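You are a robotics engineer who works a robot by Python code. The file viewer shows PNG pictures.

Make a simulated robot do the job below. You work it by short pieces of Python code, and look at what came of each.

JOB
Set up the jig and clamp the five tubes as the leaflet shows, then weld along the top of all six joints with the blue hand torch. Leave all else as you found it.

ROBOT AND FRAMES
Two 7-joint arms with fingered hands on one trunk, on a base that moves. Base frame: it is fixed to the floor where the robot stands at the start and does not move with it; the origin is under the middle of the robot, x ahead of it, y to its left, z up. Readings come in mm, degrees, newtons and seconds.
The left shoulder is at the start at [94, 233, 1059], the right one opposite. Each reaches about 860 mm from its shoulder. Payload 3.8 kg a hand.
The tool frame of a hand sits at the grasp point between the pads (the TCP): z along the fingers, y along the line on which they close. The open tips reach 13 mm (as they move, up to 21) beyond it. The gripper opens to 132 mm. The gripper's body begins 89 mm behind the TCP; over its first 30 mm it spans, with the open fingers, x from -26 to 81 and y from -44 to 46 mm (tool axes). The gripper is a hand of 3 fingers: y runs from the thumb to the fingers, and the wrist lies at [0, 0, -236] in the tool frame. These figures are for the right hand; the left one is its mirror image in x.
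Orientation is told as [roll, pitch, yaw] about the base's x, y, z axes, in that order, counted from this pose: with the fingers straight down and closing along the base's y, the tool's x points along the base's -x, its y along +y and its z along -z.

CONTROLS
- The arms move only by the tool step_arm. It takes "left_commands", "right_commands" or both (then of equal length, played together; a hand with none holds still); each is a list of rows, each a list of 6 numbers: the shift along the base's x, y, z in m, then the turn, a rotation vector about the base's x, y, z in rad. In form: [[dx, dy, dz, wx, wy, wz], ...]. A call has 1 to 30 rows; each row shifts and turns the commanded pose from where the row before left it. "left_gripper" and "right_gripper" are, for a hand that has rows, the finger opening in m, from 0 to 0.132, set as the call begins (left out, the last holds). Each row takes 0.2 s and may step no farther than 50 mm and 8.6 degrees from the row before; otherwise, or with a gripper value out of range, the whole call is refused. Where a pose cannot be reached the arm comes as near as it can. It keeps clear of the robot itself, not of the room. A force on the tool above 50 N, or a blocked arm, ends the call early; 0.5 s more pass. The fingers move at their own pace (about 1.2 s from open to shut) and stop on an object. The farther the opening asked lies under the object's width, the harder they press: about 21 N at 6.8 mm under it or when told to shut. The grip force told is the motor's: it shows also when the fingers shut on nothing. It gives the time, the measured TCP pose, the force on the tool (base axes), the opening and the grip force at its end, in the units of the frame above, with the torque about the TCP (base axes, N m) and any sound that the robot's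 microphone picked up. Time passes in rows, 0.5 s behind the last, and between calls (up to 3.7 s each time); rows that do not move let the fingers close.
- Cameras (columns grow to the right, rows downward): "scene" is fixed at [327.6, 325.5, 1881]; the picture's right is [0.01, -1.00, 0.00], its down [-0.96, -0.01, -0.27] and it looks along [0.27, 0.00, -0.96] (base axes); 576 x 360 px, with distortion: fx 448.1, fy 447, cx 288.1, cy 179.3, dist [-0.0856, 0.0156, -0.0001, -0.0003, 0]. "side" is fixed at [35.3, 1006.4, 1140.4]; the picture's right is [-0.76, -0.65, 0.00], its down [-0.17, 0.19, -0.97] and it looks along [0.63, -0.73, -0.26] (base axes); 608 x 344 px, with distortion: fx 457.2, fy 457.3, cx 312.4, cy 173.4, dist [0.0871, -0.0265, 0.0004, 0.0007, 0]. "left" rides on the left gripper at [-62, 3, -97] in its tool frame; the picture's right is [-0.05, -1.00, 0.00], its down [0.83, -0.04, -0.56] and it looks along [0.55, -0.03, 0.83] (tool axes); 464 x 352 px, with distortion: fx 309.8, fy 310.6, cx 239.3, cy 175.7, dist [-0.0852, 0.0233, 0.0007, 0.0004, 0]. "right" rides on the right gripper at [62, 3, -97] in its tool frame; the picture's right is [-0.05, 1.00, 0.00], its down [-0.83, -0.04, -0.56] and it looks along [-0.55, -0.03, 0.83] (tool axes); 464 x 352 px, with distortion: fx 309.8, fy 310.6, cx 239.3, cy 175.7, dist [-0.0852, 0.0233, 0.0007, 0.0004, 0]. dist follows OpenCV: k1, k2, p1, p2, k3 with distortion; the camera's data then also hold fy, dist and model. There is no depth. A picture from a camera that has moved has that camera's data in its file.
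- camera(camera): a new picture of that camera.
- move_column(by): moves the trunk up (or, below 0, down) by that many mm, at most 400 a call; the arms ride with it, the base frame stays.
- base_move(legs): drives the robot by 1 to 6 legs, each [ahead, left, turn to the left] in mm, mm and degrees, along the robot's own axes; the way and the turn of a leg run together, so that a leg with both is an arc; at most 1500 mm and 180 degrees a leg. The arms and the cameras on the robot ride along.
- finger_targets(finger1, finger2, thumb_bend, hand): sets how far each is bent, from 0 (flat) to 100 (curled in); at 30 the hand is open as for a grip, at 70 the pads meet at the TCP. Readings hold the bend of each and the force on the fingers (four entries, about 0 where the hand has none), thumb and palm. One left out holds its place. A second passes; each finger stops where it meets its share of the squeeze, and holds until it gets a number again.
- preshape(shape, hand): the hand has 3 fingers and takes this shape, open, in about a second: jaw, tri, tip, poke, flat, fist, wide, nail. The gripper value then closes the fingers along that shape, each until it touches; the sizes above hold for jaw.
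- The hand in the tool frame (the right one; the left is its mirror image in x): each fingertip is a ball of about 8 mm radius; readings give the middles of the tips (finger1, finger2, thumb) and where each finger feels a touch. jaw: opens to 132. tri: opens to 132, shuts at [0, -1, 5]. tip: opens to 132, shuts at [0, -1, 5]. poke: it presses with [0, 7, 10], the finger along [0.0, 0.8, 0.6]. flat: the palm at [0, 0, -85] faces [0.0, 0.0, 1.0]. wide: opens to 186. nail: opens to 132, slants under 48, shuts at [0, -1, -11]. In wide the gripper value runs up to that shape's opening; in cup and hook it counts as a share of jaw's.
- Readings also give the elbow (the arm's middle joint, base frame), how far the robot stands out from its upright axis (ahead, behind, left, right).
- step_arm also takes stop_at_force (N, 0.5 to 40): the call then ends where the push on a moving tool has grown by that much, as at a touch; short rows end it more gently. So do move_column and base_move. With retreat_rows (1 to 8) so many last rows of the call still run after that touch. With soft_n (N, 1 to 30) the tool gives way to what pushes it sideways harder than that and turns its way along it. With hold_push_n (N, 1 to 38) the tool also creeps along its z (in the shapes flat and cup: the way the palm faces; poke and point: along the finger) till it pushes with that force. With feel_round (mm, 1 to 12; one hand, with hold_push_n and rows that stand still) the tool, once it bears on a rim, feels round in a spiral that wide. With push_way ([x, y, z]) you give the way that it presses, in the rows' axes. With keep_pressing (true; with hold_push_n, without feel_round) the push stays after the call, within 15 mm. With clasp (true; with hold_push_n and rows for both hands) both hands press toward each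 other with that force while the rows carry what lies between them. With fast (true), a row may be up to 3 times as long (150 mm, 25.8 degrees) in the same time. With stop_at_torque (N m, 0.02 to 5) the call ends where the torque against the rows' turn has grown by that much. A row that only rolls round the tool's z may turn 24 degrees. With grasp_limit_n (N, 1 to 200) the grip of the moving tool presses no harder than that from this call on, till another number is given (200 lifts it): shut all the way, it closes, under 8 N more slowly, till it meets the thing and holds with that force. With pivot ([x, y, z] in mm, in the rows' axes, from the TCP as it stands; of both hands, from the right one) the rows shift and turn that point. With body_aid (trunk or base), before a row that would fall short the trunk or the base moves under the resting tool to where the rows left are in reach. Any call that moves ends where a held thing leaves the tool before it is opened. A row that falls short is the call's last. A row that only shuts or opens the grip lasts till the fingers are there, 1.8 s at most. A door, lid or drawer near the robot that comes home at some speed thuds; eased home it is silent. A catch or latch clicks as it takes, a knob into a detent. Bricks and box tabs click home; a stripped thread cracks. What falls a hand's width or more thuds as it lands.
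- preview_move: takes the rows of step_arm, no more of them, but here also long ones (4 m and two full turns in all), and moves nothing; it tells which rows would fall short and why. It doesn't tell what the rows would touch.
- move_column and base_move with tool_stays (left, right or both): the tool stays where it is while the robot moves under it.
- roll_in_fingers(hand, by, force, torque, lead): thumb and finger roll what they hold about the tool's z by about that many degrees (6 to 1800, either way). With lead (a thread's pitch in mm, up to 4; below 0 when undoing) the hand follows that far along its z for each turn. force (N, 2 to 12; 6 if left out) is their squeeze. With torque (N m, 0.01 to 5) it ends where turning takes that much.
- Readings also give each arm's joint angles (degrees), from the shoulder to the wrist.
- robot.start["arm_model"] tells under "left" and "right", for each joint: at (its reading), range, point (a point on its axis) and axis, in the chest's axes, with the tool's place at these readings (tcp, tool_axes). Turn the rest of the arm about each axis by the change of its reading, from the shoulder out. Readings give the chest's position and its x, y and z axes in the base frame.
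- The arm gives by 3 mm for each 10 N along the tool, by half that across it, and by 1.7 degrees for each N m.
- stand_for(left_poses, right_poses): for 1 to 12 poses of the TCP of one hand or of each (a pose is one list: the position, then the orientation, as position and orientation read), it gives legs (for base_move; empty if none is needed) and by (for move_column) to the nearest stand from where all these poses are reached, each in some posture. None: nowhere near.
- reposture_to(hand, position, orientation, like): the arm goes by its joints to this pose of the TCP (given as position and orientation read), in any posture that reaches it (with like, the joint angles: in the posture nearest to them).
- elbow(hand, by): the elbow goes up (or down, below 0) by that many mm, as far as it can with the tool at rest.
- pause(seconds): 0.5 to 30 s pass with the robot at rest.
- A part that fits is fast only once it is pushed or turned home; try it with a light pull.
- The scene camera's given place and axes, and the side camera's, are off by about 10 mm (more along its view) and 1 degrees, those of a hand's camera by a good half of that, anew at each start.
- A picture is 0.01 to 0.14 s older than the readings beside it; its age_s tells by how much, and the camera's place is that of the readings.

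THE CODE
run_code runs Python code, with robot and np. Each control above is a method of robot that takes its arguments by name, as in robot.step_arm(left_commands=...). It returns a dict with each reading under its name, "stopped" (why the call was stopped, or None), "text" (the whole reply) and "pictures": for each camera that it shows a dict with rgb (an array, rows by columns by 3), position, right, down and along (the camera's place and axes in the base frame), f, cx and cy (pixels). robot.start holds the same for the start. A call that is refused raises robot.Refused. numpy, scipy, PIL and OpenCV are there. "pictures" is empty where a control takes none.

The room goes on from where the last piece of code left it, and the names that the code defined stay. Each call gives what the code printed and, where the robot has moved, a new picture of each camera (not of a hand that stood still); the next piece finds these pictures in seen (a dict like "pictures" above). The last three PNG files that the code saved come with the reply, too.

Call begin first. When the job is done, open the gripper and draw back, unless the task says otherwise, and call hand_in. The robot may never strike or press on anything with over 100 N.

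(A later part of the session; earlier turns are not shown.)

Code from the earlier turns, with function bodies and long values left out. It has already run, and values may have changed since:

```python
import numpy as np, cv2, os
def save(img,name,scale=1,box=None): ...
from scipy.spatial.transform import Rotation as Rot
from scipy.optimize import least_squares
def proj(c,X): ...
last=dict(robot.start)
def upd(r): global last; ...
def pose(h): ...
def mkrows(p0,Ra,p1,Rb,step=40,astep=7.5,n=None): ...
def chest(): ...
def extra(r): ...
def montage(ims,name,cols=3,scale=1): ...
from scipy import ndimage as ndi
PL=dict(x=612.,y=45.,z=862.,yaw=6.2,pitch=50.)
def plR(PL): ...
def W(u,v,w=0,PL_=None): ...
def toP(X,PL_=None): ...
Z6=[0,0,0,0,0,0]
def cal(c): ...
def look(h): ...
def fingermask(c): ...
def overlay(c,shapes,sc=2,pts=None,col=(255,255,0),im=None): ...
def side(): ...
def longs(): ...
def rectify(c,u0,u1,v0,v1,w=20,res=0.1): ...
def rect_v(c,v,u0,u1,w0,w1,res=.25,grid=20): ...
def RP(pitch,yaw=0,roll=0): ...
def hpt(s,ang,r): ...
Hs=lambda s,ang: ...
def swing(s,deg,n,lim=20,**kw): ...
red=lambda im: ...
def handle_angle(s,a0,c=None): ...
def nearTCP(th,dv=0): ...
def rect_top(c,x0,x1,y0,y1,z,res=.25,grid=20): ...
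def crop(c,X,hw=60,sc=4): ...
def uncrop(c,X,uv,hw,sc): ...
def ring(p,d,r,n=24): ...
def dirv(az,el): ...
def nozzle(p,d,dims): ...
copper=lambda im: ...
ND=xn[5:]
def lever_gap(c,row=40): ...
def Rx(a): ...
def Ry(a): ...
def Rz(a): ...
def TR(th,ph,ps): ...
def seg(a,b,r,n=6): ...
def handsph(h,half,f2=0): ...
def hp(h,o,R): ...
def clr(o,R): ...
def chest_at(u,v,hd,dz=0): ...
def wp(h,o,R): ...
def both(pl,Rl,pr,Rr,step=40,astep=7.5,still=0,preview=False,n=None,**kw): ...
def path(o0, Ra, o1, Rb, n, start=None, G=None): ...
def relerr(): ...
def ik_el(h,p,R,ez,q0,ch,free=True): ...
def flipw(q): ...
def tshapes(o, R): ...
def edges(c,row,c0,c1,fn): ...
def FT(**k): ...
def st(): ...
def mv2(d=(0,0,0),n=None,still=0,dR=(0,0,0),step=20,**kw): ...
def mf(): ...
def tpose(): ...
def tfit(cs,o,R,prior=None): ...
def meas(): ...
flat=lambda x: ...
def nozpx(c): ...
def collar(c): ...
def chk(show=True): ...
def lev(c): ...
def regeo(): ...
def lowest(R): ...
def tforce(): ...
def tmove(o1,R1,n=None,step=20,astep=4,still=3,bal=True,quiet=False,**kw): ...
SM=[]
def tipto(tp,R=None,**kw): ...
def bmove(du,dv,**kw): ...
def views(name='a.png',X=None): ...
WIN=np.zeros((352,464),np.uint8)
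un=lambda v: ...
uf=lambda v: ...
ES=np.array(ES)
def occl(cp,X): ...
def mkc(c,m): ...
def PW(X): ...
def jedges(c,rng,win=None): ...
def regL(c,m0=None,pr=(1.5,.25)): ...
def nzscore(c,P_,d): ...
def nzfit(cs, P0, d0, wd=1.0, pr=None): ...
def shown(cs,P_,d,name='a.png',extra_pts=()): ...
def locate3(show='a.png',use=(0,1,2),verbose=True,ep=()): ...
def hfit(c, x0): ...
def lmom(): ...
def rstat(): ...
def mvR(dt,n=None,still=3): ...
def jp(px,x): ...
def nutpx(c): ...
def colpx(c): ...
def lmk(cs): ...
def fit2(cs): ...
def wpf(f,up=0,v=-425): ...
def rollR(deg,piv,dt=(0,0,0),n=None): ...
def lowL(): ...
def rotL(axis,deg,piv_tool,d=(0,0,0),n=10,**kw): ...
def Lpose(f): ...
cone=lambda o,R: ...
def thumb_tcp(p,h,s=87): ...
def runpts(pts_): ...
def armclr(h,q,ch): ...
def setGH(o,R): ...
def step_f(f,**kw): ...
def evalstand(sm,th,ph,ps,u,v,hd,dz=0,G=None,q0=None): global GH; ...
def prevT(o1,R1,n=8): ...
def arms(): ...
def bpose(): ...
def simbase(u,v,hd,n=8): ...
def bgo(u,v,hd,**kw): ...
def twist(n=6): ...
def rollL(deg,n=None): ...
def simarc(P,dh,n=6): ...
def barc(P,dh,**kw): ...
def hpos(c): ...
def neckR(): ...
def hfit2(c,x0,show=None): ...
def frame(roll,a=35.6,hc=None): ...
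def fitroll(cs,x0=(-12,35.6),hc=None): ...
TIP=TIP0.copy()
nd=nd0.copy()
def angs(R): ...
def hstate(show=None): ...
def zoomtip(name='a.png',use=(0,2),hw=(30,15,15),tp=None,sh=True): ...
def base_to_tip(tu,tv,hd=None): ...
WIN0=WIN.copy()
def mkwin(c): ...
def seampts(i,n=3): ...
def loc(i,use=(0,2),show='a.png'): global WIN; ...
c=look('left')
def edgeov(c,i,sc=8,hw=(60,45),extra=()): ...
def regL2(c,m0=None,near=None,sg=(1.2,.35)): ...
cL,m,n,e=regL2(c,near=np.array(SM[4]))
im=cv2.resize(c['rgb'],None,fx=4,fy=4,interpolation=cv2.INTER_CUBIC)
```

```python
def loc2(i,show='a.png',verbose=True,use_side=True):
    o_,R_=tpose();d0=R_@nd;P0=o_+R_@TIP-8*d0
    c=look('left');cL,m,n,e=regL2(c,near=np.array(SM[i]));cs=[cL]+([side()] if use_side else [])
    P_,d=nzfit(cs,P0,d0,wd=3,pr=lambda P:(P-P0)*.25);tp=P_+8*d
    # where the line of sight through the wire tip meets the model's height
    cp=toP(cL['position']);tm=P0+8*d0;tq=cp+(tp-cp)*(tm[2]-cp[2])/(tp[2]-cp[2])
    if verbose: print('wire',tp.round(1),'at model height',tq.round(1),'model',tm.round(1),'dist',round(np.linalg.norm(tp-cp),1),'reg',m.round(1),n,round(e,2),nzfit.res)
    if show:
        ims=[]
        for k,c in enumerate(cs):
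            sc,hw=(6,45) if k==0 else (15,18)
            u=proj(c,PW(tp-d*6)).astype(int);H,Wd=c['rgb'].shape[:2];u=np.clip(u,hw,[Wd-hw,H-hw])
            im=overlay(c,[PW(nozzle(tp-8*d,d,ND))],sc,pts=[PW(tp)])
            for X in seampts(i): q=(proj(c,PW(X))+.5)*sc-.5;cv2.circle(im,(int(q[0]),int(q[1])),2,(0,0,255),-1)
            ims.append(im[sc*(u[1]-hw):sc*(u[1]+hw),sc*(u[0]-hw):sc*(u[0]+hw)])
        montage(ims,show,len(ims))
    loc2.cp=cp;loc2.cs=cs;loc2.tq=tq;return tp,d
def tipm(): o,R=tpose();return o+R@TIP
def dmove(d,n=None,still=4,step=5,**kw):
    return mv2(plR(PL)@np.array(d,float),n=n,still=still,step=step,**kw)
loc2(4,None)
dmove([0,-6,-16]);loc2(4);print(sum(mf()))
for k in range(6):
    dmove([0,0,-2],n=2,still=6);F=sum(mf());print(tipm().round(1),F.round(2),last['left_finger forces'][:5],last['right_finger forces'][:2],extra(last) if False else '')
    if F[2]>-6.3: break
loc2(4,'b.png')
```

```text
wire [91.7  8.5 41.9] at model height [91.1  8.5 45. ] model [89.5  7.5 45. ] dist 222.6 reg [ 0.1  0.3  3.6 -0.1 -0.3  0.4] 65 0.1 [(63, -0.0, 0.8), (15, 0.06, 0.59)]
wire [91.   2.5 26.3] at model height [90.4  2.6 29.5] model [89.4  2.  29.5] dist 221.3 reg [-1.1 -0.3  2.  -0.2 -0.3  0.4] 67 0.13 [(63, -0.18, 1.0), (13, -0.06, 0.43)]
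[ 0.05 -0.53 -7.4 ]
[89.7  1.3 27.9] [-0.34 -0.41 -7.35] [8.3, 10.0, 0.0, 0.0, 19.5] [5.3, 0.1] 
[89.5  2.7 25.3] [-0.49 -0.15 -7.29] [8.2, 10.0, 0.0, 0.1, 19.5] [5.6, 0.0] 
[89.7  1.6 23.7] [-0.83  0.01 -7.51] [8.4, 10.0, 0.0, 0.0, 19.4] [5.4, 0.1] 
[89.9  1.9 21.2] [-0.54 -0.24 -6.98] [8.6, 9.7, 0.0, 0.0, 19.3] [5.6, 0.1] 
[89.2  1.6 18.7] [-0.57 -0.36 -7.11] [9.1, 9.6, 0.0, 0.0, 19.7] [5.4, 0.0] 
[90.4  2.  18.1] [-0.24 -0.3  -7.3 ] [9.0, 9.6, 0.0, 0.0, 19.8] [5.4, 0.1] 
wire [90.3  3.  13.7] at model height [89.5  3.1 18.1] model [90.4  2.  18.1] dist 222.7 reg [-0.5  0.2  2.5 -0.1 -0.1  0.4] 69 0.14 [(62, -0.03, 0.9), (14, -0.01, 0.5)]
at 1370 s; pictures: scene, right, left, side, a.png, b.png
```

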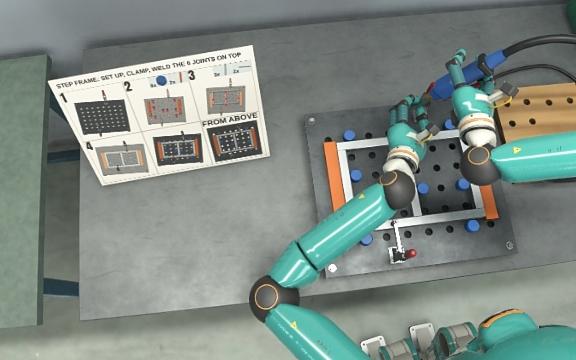

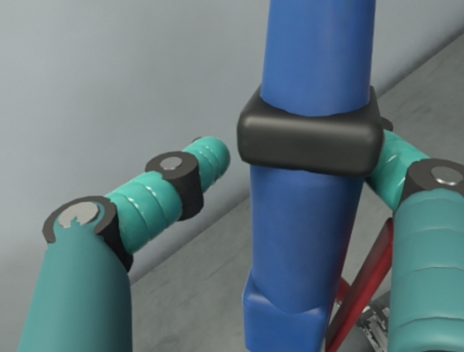

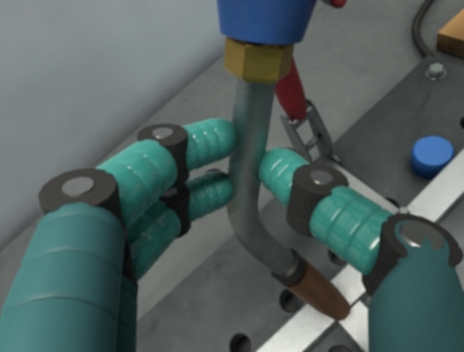

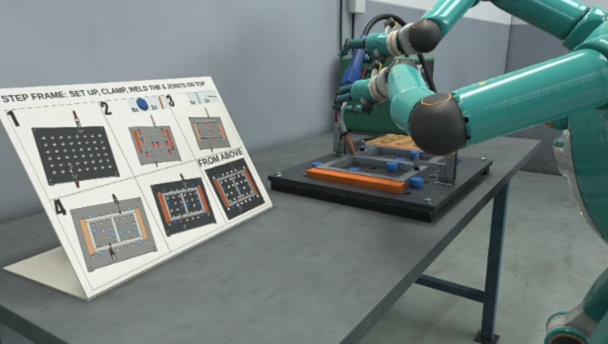

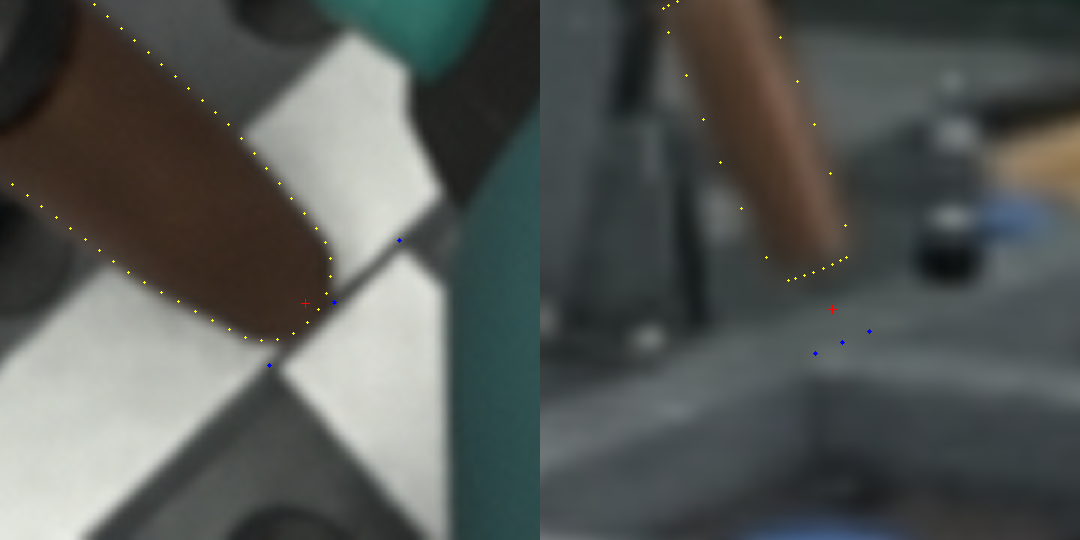

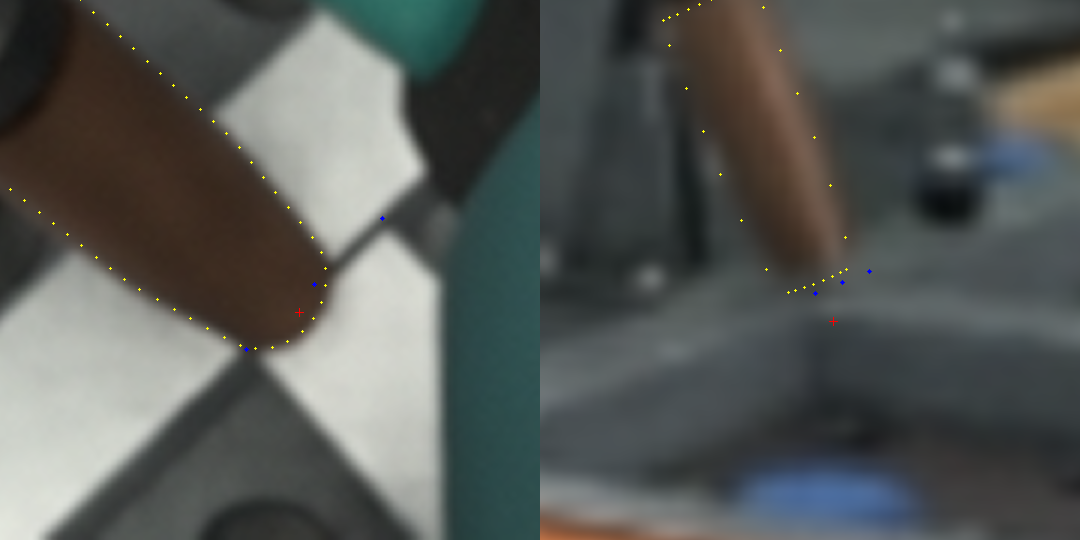

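```python
for k in range(7):
    dmove([0,0,-1.2],n=1,still=6);F=sum(mf());print(tipm().round(1),F.round(2),last['left_finger forces'][:5],last['right_finger forces'][:2],last['left_position'][2])
    if F[2]>-6.3: break
loc2(4,'b.png')
```

```text
[89.1  2.  15.9] [-0.42  0.14 -6.99] [9.0, 9.8, 0.0, 0.0, 19.8] [5.5, 0.1] 996.5
[89.6  2.3 15.7] [ 0.27 -0.45 -5.96] [8.9, 10.0, 0.0, 0.0, 19.6] [5.2, 0.0] 996.4
wire [89.6  3.3 13.8] at model height [89.2  3.4 15.7] model [89.6  2.3 15.7] dist 220.6 reg [ 0.1 -0.1  2.8 -0.3 -0.2  0.3] 69 0.15 [(63, -0.1, 0.94), (15, -0.02, 0.52)]
at 1373 s; pictures: scene, side, b.png
```

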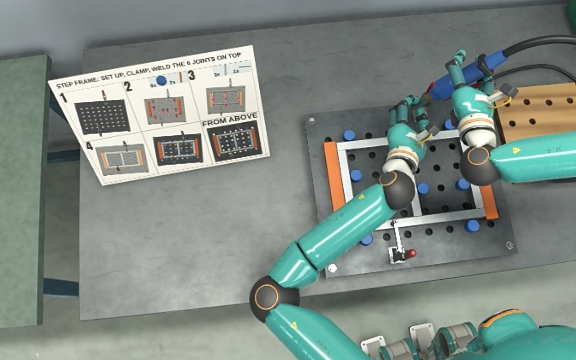

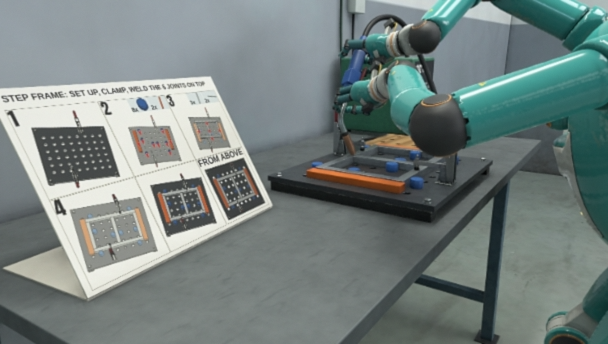

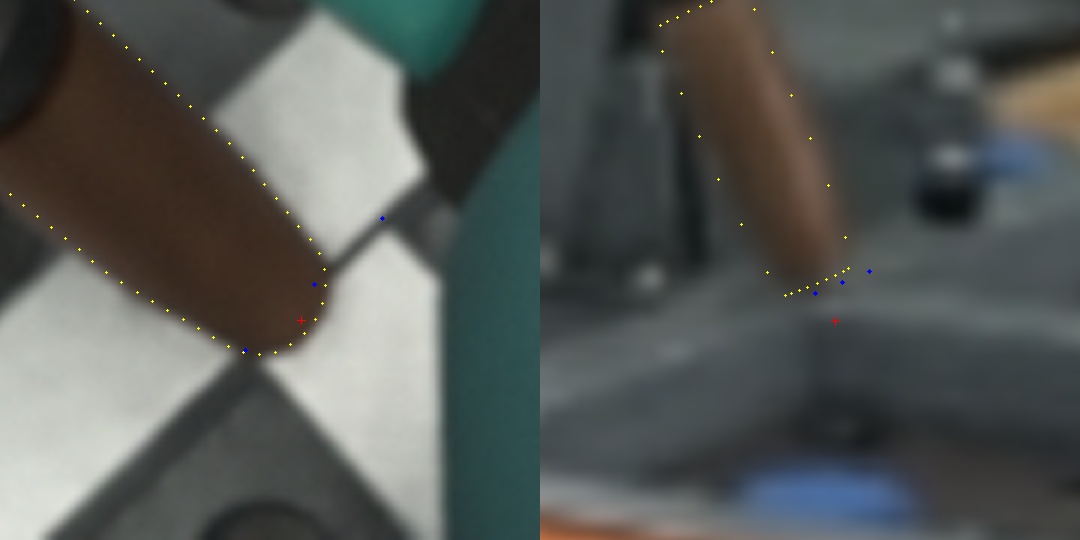

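```python
WH=21.3
def weldpts(i,e0=10.,e1=-10.):
    o,R=tpose();d=R@nd;up=-(d+[0,0,-1]);up/=up[2]
    return np.array([SM[i][0],SM[i][1]+e0,WH]),np.array([SM[i][0],SM[i][1]+e1,WH]),up
def standby(i,e0=10.,H=24):
    a,b,up=weldpts(i,e0);dmove(a+up*H-tipm(),step=6,still=3);print('standby',tipm().round(1))
def trig(on,b=50.5):
    r=upd(robot.finger_targets(hand='right',finger2=b if on else 38));ck='click' in r['text']
    print('trigger',on,'click',ck,last['right_bend'],last['right_finger forces'][:2],extra(r));return ck
dmove([0,0,8],n=3,still=1)
standby(4);rstat()
ck=trig(True)
tp,d=loc2(4)
```

```text
standby [94.8 12.9 43.9]
FL [ 4.  -0.5 -0.3] FR [ 1.8  4.7 -0.8] ML(tool) [0.08 0.08 0.01] ff [6.2, 0.1, 0.0, 0.1, 0.1] [8.8, 10.0, 0.0, 0.0, 19.7] gapL 8.6 touch [[12.8, 38.0, -17.0], None, None]
trigger True click True [59.0, 54.0, 67.0] [4.0, 3.6] heard: click
wire [93.9 14.  42.8] at model height [93.7 14.  43.9] model [94.9 12.4 43.9] dist 220.9 reg [-0.3  0.   3.3 -0.3 -0.1  0.2] 49 0.1 [(62, 0.06, 0.62), (16, 0.12, 0.42)]
at 1376 s; pictures: scene, right, left, side, a.png
```

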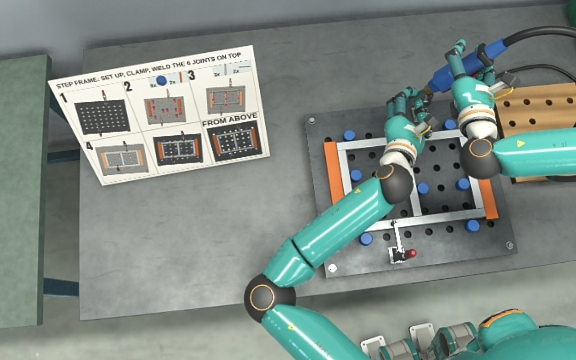

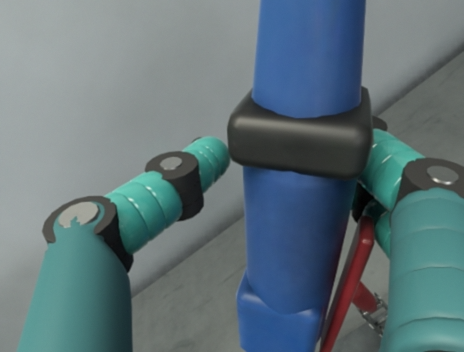

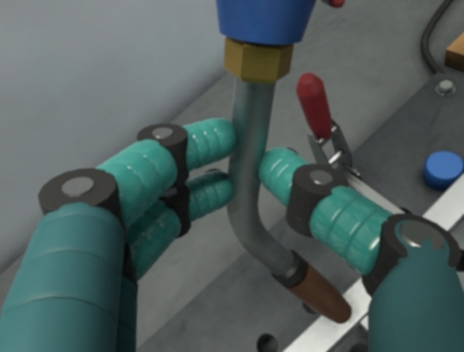

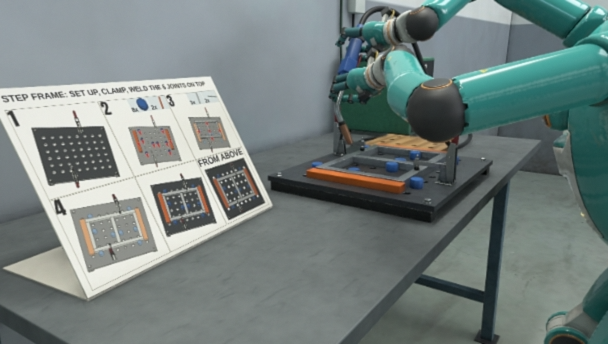

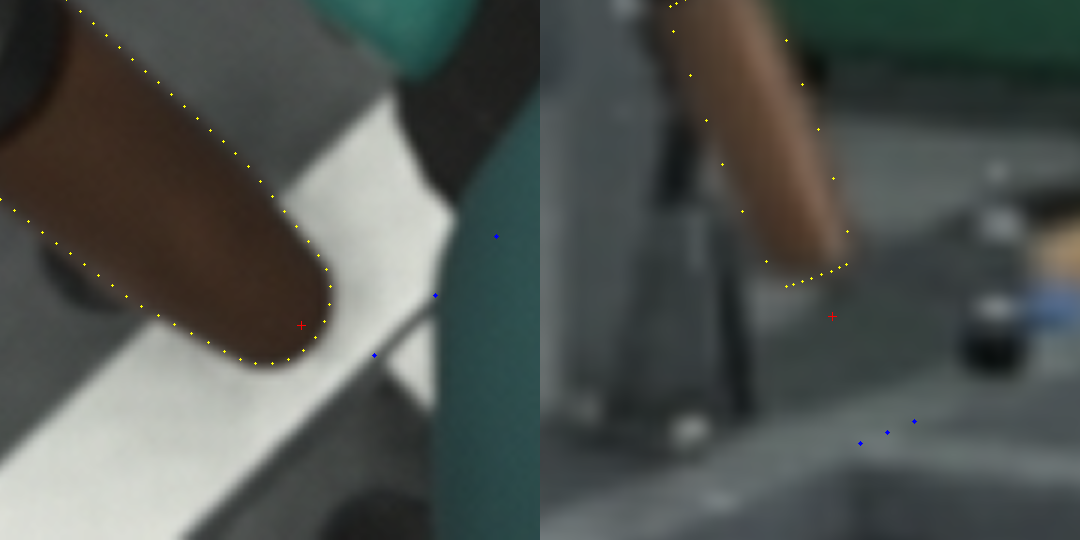

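```python
def weldpass(i,cur,e0=10.,e1=-10.,nt=20,dw=(1,1),H=24):
    a,b,up=weldpts(i,e0,e1);d0=a-cur
    D=[d0*.55,d0*.45]+[np.zeros(3)]*dw[0]+[(b-a)/nt]*nt+[np.zeros(3)]*dw[1]+[up*H/2]*2
    rows=[list(np.r_[plR(PL)@x/1000,0,0,0]) for x in D];t0=last['time_s']
    r=upd(robot.step_arm(left_commands=rows,right_commands=rows))
    print('pass',len(rows),'rows',round(r['time_s']-t0,1),'s',r['stopped'],extra(r),'end',tipm().round(1),'want',(b+up*H).round(1),last['right_finger forces'][:2]);return r
r=weldpass(4,loc2.tq)
pics=r['pictures']
trig(False)
tp,d=loc2(4)
```

```text
pass 26 rows 5.7 s None  end [ 95.1 -11.   47.3] want [94.5 -8.6 45.3] [3.9, 2.9]
trigger False click False [58.0, 38.0, 67.0] [5.9, 0.1] 
wire [93.5 -9.5 44.6] at model height [93.1 -9.5 47. ] model [ 95.  -10.6  47. ] dist 219.2 reg [ 0.  -0.3  1.4 -0.4 -0.3  0.3] 56 0.11 [(63, 0.04, 0.59), (19, 0.13, 0.37)]
at 1383 s; pictures: scene, right, left, side, a.png
```

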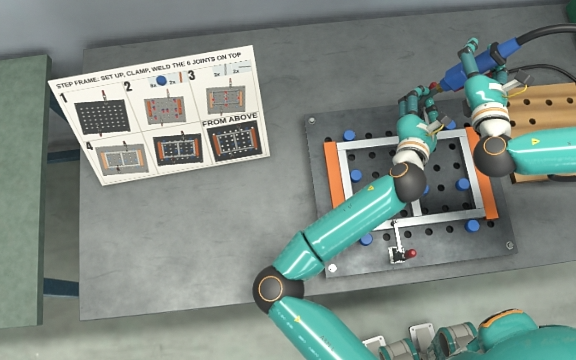

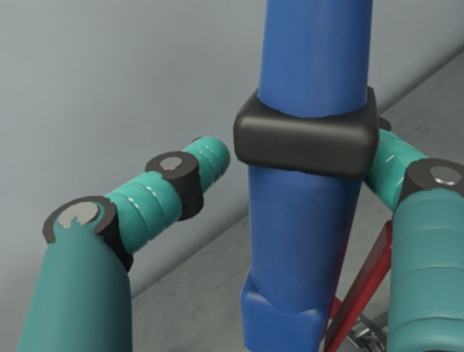

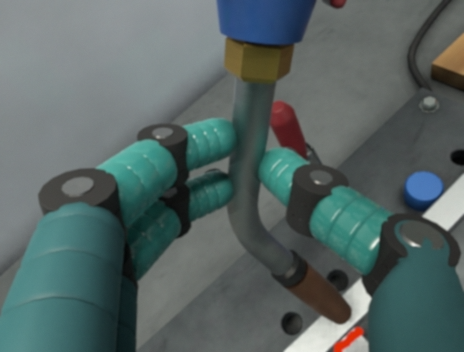

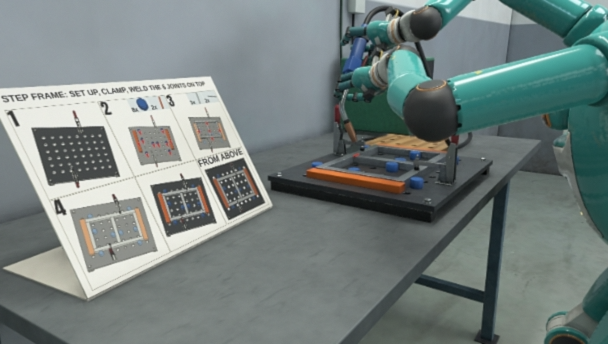

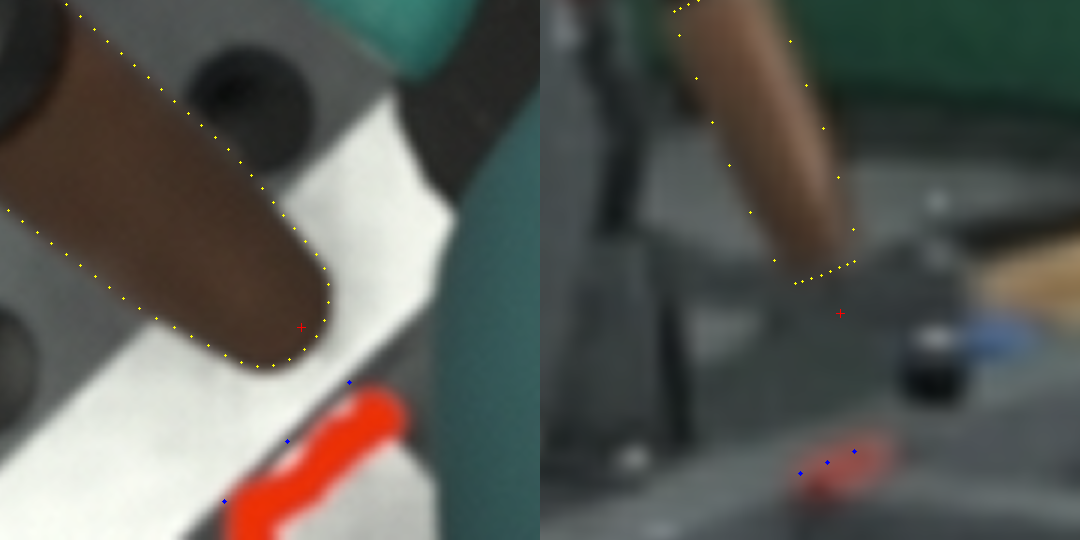

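```python
def beadview(c,i,name='a.png',w=20,half=22,res=.07):
    u0,v0=SM[i];im=rectify(c,u0-half,u0+half,v0-half,v0+half,w,res).copy()
    f=lambda u,v:(int(round((v0+half-v)/res)),int(round((u0+half-u)/res)))
    for v in np.arange(-10,10.1,2.5): cv2.circle(im,f(u0,v0+v),2,(0,0,255),-1)
    for k in range(-20,21,5):
        cv2.putText(im,str(k),(2,f(u0+k,0)[1]+4),0,.4,(255,255,0));cv2.putText(im,str(k),(f(0,v0+k)[0]-8,12),0,.4,(255,255,0))
    if name: save(im,name)
    return im
cL=loc2.cs[0];print(toP(cL['position']))
c1=cal(pics['left']) if 'ftcp' in pics['left'] else None
save(cL['rgb'],'b.png',6,box=(280,260,420,352))
beadview(cL,4);print(r['text'][-600:])
```

```text
[ 55.973  -5.405 260.53 ]
Traceback (most recent call last):
  File "code241", line 10, in <module>
    c1=cal(pics['left']) if 'ftcp' in pics['left'] else None
                                      ~~~~^^^^^^^^
KeyError: 'left'
at 1383 s; pictures: none, as the robot has not moved
```

```python
save(cL['rgb'],'b.png',6,box=(280,260,420,352))
beadview(cL,4);print(r['text'][:900])
```

```text
time_s: 1382.1
left_position: [751.4, 47.4, 1027.8]
left_orientation: [50.2, -55.6, -75.6]
left_force: [0.9, 3.5, -2.8]
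left_moment: [-0.02, 0.07, -0.05]
left_finger_gap: 8.6
left_finger_force: 21.2
left_shape: jaw
left_bend: [68.0, 68.0, 67.0]
left_finger forces: [9.5, 9.3, 0.0, 0.1, 19.4, 0.0]
left_fingertips: [[-11.7, 12.0, 4.3], [12.4, 12.2, 4.9], [0.3, -12.7, 4.4]]
left_touch: [[-12.1, 6.9, 6.3], [10.5, 6.0, 5.5], [0.1, -7.0, 4.7]]
left_joint angles: [81.5, 51.2, -48.9, 109.6, 33.4, -49.9, 110.6]
left_elbow: [357.2, 348.5, 1046.1]
right_position: [798.8, -23.7, 1152.5]
right_orientation: [-70.3, 55.6, 102.5]
right_force: [-1.2, -3.8, -4.6]
right_moment: [0.1, -0.11, 0.1]
right_finger_gap: 25.6
right_finger_force: 3.4
right_shape: fingers
right_bend: [60.0, 53.0, 67.0]
right_finger forces: [3.9, 2.9, 0.0, 0.0, 0.0, 0.1]
right_fingertips: [[11.4, 25.0, 6.4], [-12.4, 36.4, 4.4], [0.2,
at 1383 s; pictures: b.png, a.png
```

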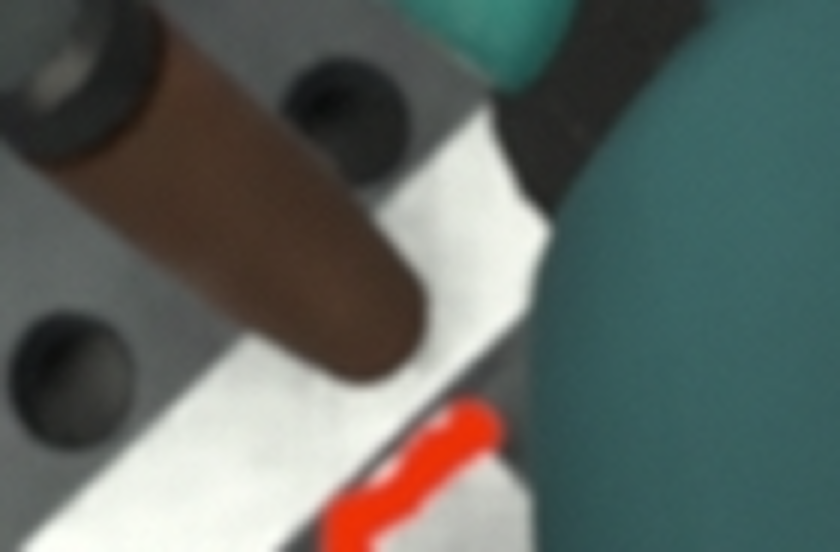

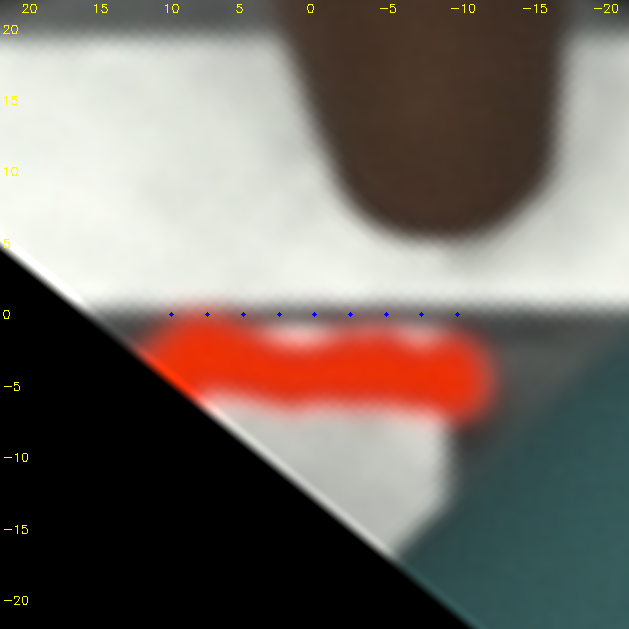

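```python
WH=20.;WS=14.
def weldpts(i,e0=10.,e1=-10.):
    o,R=tpose();d=R@nd;up=-(d+[0,0,-1]);up/=up[2];off=np.r_[d[:2]/d[2]*(WH-WS),0]
    return np.array([SM[i][0],SM[i][1]+e0,WH])+off,np.array([SM[i][0],SM[i][1]+e1,WH])+off,up
dmove(np.array([50,0,70])-tipm(),step=8)
base_to_tip(55,-140)
base_to_tip(92,-138)
arms();rstat()
cl,cr=chk();hstate()
```

```text
min clr L,R,torch,armL,armR [ 75. 155.  30.  31. 216.] tip end [  55.  -140.    69.3]
base [-506.8 -248.5    7.7] None  tip [  54.6 -139.1   68.1] FL [ 4.2 -0.4 -0.6] FR [ 2.   3.5 -1.5] sum [ 0.1  0.6 -7.2] [5.4, 0.0, 0.1, 0.0, 0.1] [9.3, 9.3, 0.0, 0.0, 20.3]
min clr L,R,torch,armL,armR [ 69. 216.  61.  32. 245.] tip end [  92.  -138.    68.1]
NOT MOVED -469.353855813754
   qL [79.8, 56.2, -45.3, 120.2, 34.9, -55.7, 113.5] qR [148.1, 38.5, -110.0, 103.8, 49.4, -90.4, -119.2] armclr [30, 270] elbows [-233.  216.  198.] [-147. -445.  478.] clr [ 93. 221.  72.]
FL [ 4.2 -0.4 -0.6] FR [ 2.   3.5 -1.5] ML(tool) [0.09 0.03 0.02] ff [5.4, 0.0, 0.1, 0.0, 0.1] [9.3, 9.3, 0.0, 0.0, 20.3] gapL 8.7 touch [[14.0, 38.4, -16.5], None, None]
nozzle [ 321.4  294.1 1176. ] handle [ 47.9 124.7 217.2 265.2 211.2 291.9] touchR [[14.0, 38.4, -16.5], None, None] touchL [[-11.4, 6.2, 6.4], [11.0, 5.5, 6.0], [0.2, -6.8, 4.9]]
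   handle [ 19.5 -24.9] (np.float64(0.21), 75) neck [-146.9   17.   -21.9] roll,a [-2.2 38.5] 0.2
at 1388 s; pictures: scene, right, left, side, a.png
```

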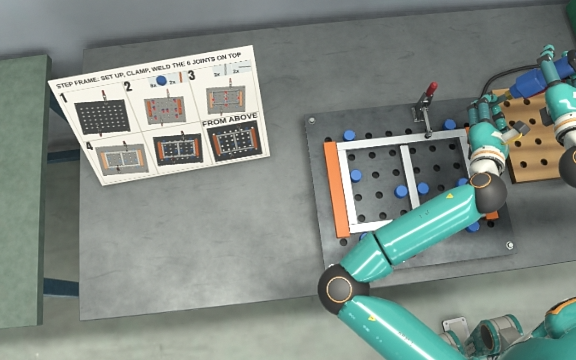

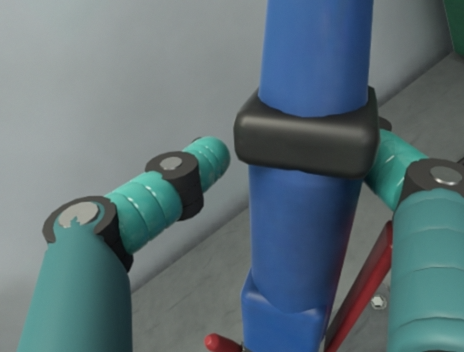

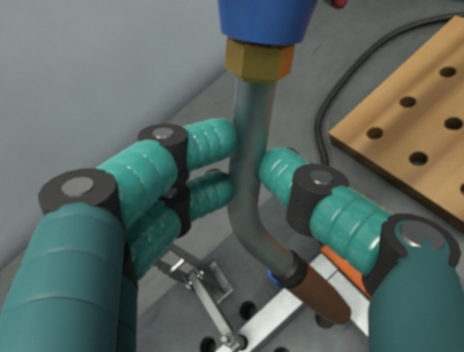

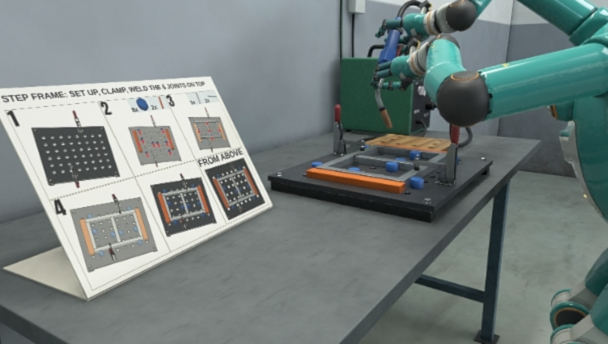

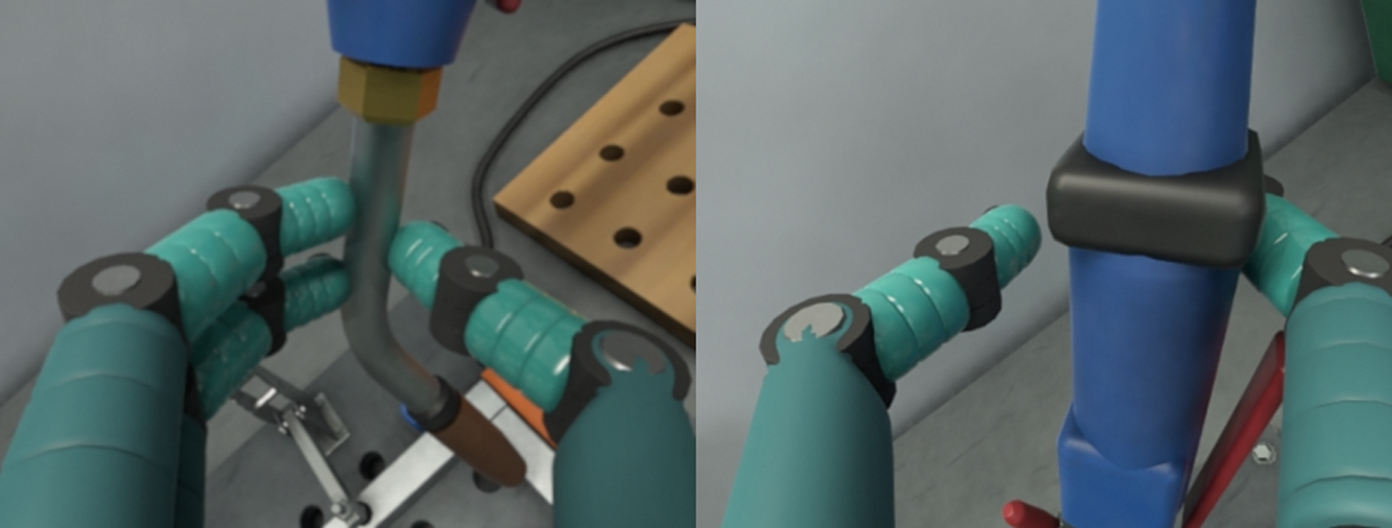

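```python
def lowclr(i,R=None):
    o,R0_=tpose();R=R0_ if R is None else R;res=[]
    for dv in(-10,0,10):
        tp=np.array([SM[i][0]+2,SM[i][1]+dv,WH]);d=plR(PL)@(tp-(o+R0_@TIP));c,C=chest()
        res.append([*clr(tp-R@TIP,R),*[armclr(h,last[h+'_joint angles'],(c+d,C))[0] for h in('left','right')]])
    return np.min(res,0).round(0)
print(lowclr(5))
tp=tipm();simarc(tp[:2],-14);barc(tp[:2],-14)
print(lowclr(5));twist(5);arms()
```

```text
[ 45. 176.  57.   5. 214.]
min clr L,R,torch,armL,armR [ 93. 223.  72.  36. 265.] base end [-517. -109.    0.] tip end [  54.6 -139.1   68.1]
base [-510.  -108.5   -6.3] None  tip [  55.  -136.7   67.7] mf (array([ 0.42,  2.23, -3.77]), array([-0.71, -2.71, -3.31])) [[12.9, 26.7, 6.2], [-11.7, 61.7, 4.7], [0.2, -14.0, 4.2]] [58.0, 38.0, 67.0]
FL [ 4.4  0.1 -0.5] FR [ 1.1  3.9 -1.6] ML(tool) [0.12 0.02 0.02] ff [5.5, 0.0, 0.0, 0.1, 0.0] [9.0, 9.3, 0.0, 0.0, 20.4] gapL 8.7 touch [[14.3, 37.6, -15.1], None, None]
[ 41. 186.  61.  70. 209.]
twist L,R [0.078 0.037] sum 0.115 +- 0.01
   qL [79.8, 56.2, -45.3, 120.2, 34.9, -55.7, 113.4] qR [148.0, 38.7, -110.0, 103.9, 49.1, -90.3, -119.0] armclr [76, 264] elbows [-140.  277.  198.] [-217. -386.  479.] clr [ 92. 231.  70.]
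at 1394 s; pictures: scene, right, left, side
```

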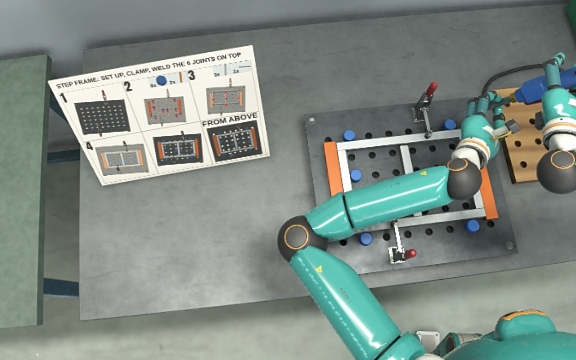

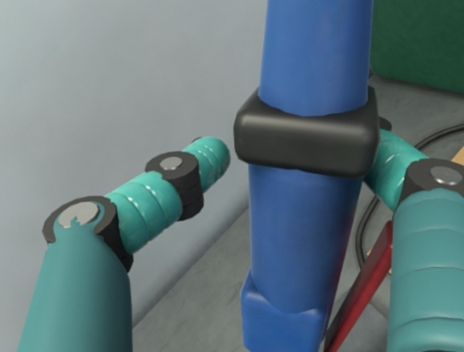

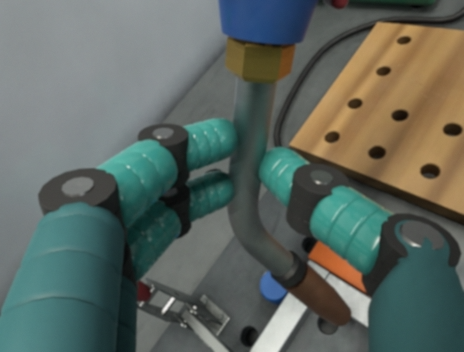

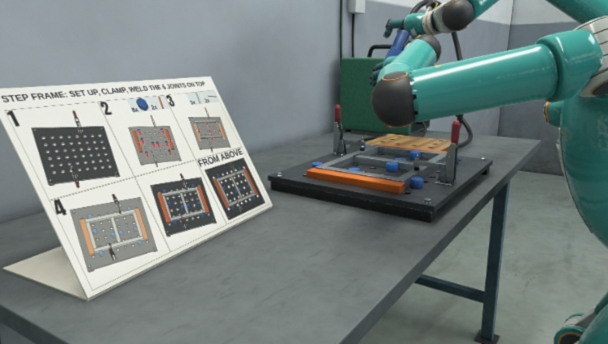

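```python
def lgrip(n=8):
    T=[];M=[]
    for i in range(n):
        upd(robot.pause(seconds=.5));T.append(last['left_touch']);M.append(np.array(last['left_moment'])@pose('left')[1])
    T=np.array(T,float);print('touch',T.mean(0).round(1).tolist(),'z',round(T[:,:,2].mean(0)@[.25,.25,.5],2),'M',np.mean(M,0).round(3),'tips',last['left_fingertips'],last['left_finger_gap']);return T.mean(0)
lgrip(10)
c=look('left');save(c['rgb'],'a.png',6,box=(170,20,330,260))
```

```text
touch [[-11.1, 6.2, 6.4], [12.3, 6.0, 6.0], [0.2, -6.8, 4.9]] z 5.53 M [0.069 0.021 0.01 ] tips [[-12.3, 11.2, 5.3], [11.8, 11.3, 5.2], [0.3, -12.7, 4.4]] 8.9
at 1399 s; pictures: scene, side, a.png
```

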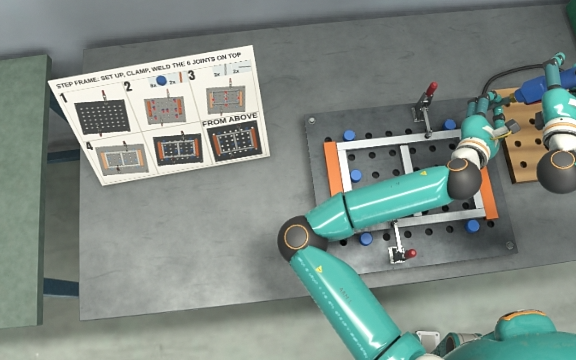

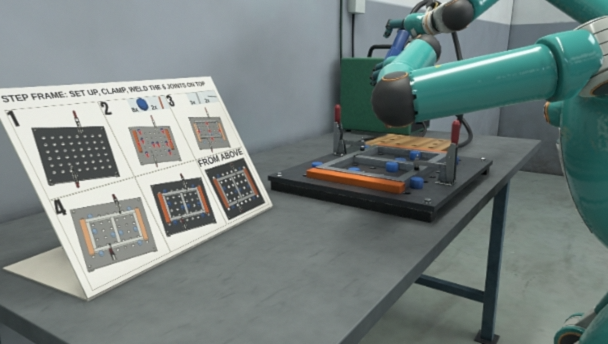

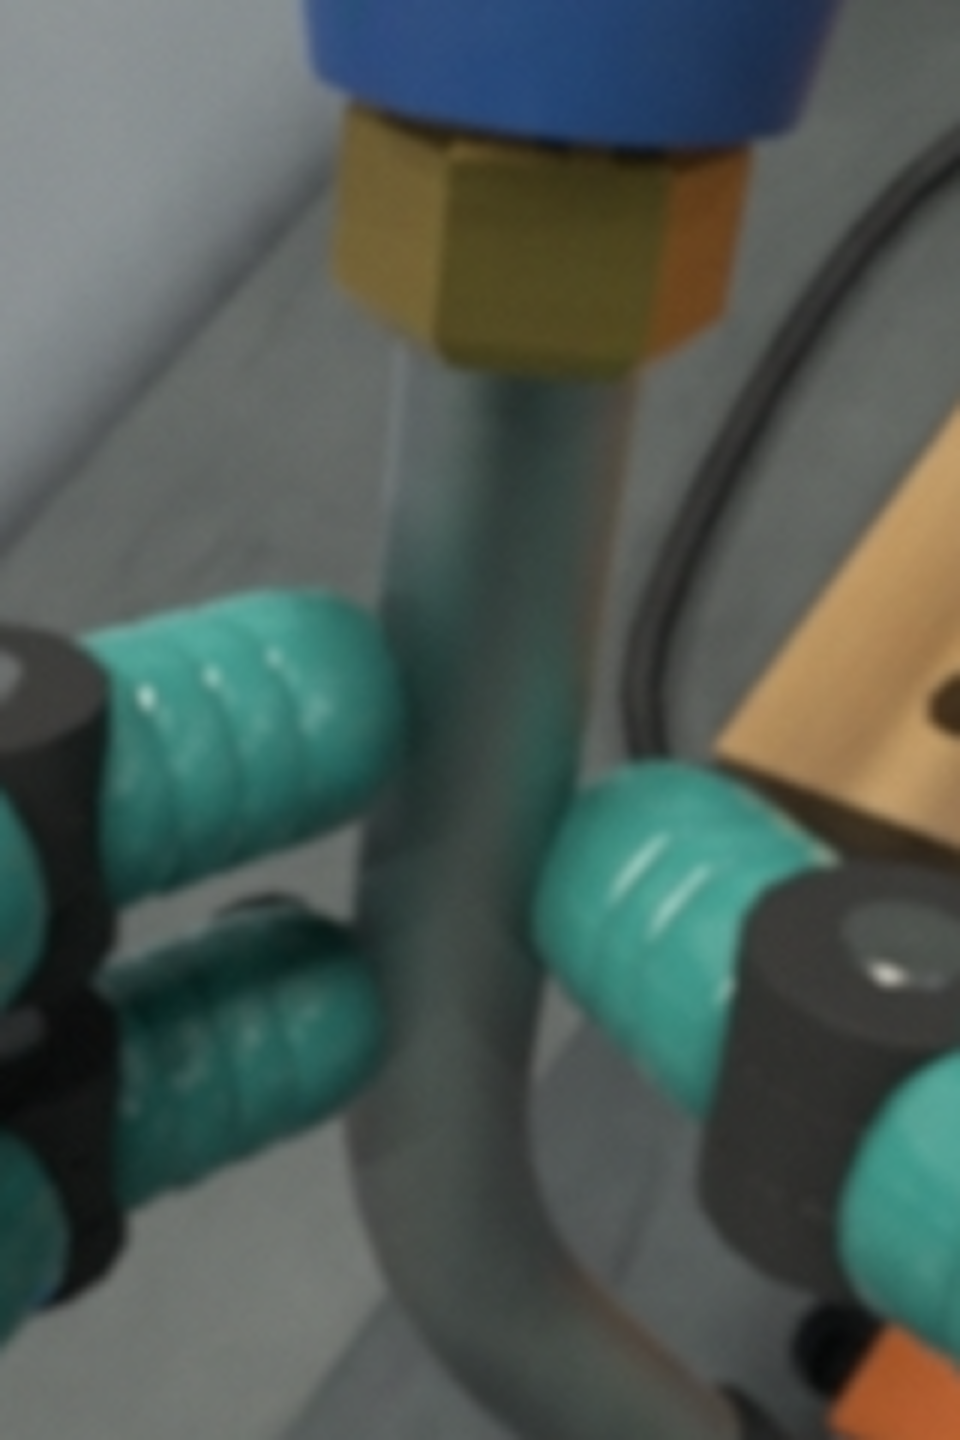

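```python
NK=np.array([0,-.4,6.2]);HC=hfit2(look('right'),[19.5,-25])[0]
x,e,n=fitroll([look('left')],(-2,38));print(HC,x,e)
o,R=frame(*x);setGH(o,R);print(angs(R),o+R@TIP)
def rollH(h,deg,dt=(0,0,0),n=None,preview=False,still=3):
    # roll one hand about the torch's true axis; the left hand takes the torch with it
    o,R=tpose();ax=plR(PL)@R[:,0];p,Rh=pose(h);c=p+Rh@(NK if h=='left' else np.array([0,*HC]))
    n=n or max(1,int(abs(deg)/1.5));rows=[];pv,Rv=p,Rh
    for k in range(1,n+1):
        Qk=Rot.from_rotvec(ax*np.radians(deg*k/n)).as_matrix();pn=c+Qk@(p-c)+Qk@Rh@np.array(dt,float)*k/n;Rn=Qk@Rh
        rows+=mkrows(pv,Rv,pn,Rn,n=1);pv,Rv=pn,Rn
    oth='right' if h=='left' else 'left';a={h+'_commands':rows+[Z6]*still,oth+'_commands':[Z6]*(n+still)}
    if preview: print(robot.preview_move(**a)['text'][:300]);return
    r=upd(robot.step_arm(**a))
    if r['stopped'] or extra(r): print('!!',r['stopped'],extra(r))
    setGH(o,R@Rx(deg) if h=='left' else R);rstat();return r
rollH('left',45,n=15,preview=True)
rollH('left',15);arms();lgrip(3);cl,cr=chk();hstate()
```

```text
[ 19.508 -23.242] [-0.768 37.596] 0.4856867148842044
[ 60.3  20.5 -40.8] [  51.352 -132.244   70.027]
every row is in reach
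left fingertips at the last pose, as now bent (base frame): [[742.0, -100.0, 1058.0], [741.0, -86.0, 1039.0], [718.0, -94.0, 1048.0]]
right fingertips at the last pose, as now bent (base frame): [[751.0, -201.0, 1167.0], [737.0, -212.0, 1130.0], [763.0, -162.0, 1180.0]]
FL [ 3.5 -0.1 -0.3] FR [ 2.   3.  -2.4] ML(tool) [ 0.02  0.05 -0.02] ff [6.0, 0.0, 0.0, 0.1, 0.1] [8.5, 9.7, 0.0, 0.0, 19.8] gapL 8.9 touch [[15.4, 39.2, -14.9], None, None]
   qL [84.8, 61.4, -47.1, 110.7, 67.1, -44.9, 91.0] qR [147.9, 38.6, -110.0, 103.9, 49.2, -90.4, -119.0] armclr [114, 263] elbows [-142.  291.  233.] [-214. -385.  479.] clr [ 85. 231.  68.]
touch [[-12.0, 5.9, 6.0], [11.2, 5.8, 5.9], [-0.1, -8.0, 6.3]] z 6.13 M [ 0.039  0.023 -0.01 ] tips [[-12.3, 11.2, 5.3], [11.3, 11.1, 4.8], [0.3, -12.7, 4.4]] 8.5
nozzle [ 324.1  293.4 1055. ] handle [ 81.6 114.2 185.4 264.5 222.2 290.4] touchR [[15.1, 38.2, -13.5], None, None] touchL [[-12.0, 5.9, 5.3], [10.8, 5.8, 5.7], [0.5, -8.1, 6.3]]
   handle [ 18.7 -20.3] (np.float64(0.48), 77) neck [-146.7   14.7  -25.6] roll,a [-3.  37.2] 0.25
at 1403 s; pictures: scene, left, side, a.png
```

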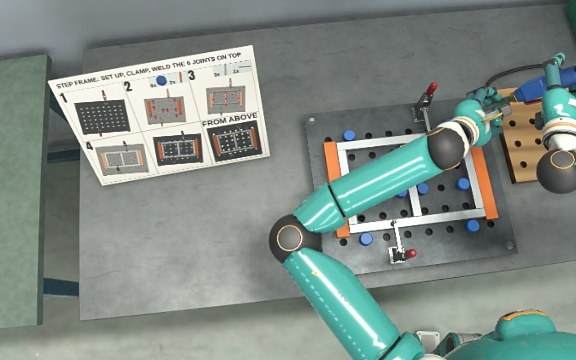

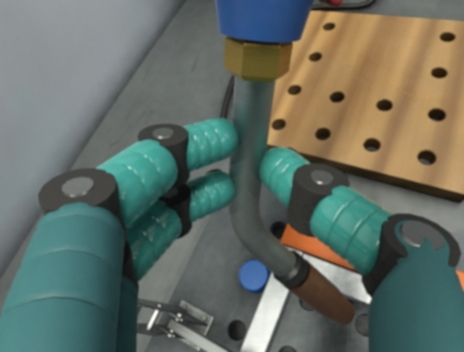

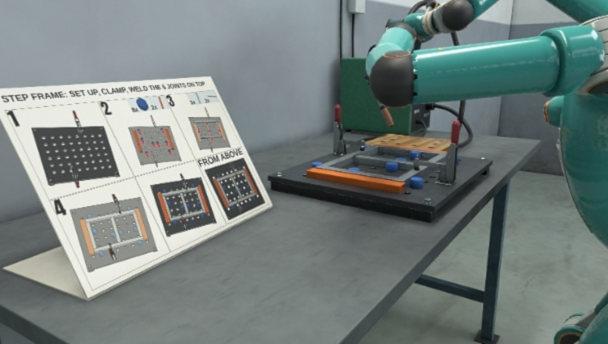

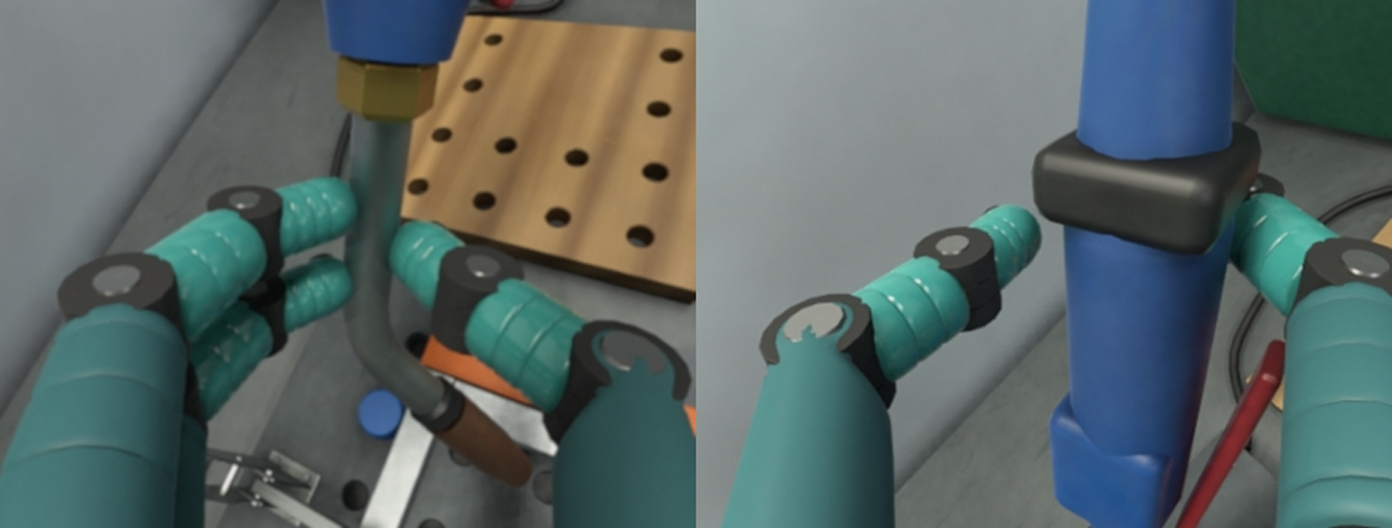

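```python
rollH('left',15);arms();lgrip(6);cl,cr=chk();hstate()
```

```text
FL [ 3.6 -0.8 -0.4] FR [ 2.5  2.3 -3.5] ML(tool) [ 0.02  0.04 -0.04] ff [6.7, 0.0, 0.0, 0.0, 0.0] [9.5, 9.6, 0.0, 0.0, 18.7] gapL 8.5 touch [[11.9, 30.3, -4.4], None, None]
   qL [87.9, 59.5, -45.9, 97.3, 97.4, -50.4, 62.9] qR [148.2, 38.7, -109.9, 103.9, 49.3, -90.5, -119.1] armclr [135, 263] elbows [-134.  278.  241.] [-213. -387.  477.] clr [ 78. 231.  67.]
touch [[-11.6, 6.1, 5.9], [11.0, 5.6, 6.2], [0.0, -8.1, 6.1]] z 6.08 M [-0.012  0.05  -0.058] tips [[-12.3, 11.2, 5.3], [11.8, 10.7, 3.5], [0.3, -12.7, 4.4]] 9.0
nozzle [ 327.8  289.4 1035. ] handle [ 90.9 137.7 208.9 278.3 216.9 275.6] touchR [[11.4, 30.9, -5.0], None, None] touchL [[-11.7, 6.1, 5.6], [11.6, 5.7, 6.2], [0.1, -7.5, 5.9]]
   handle [ 18.1 -25.8] (np.float64(0.72), 67) neck [-145.4   14.4  -24.3] roll,a [-4.6 41.4] 0.35
at 1409 s; pictures: scene, left, side, a.png
```

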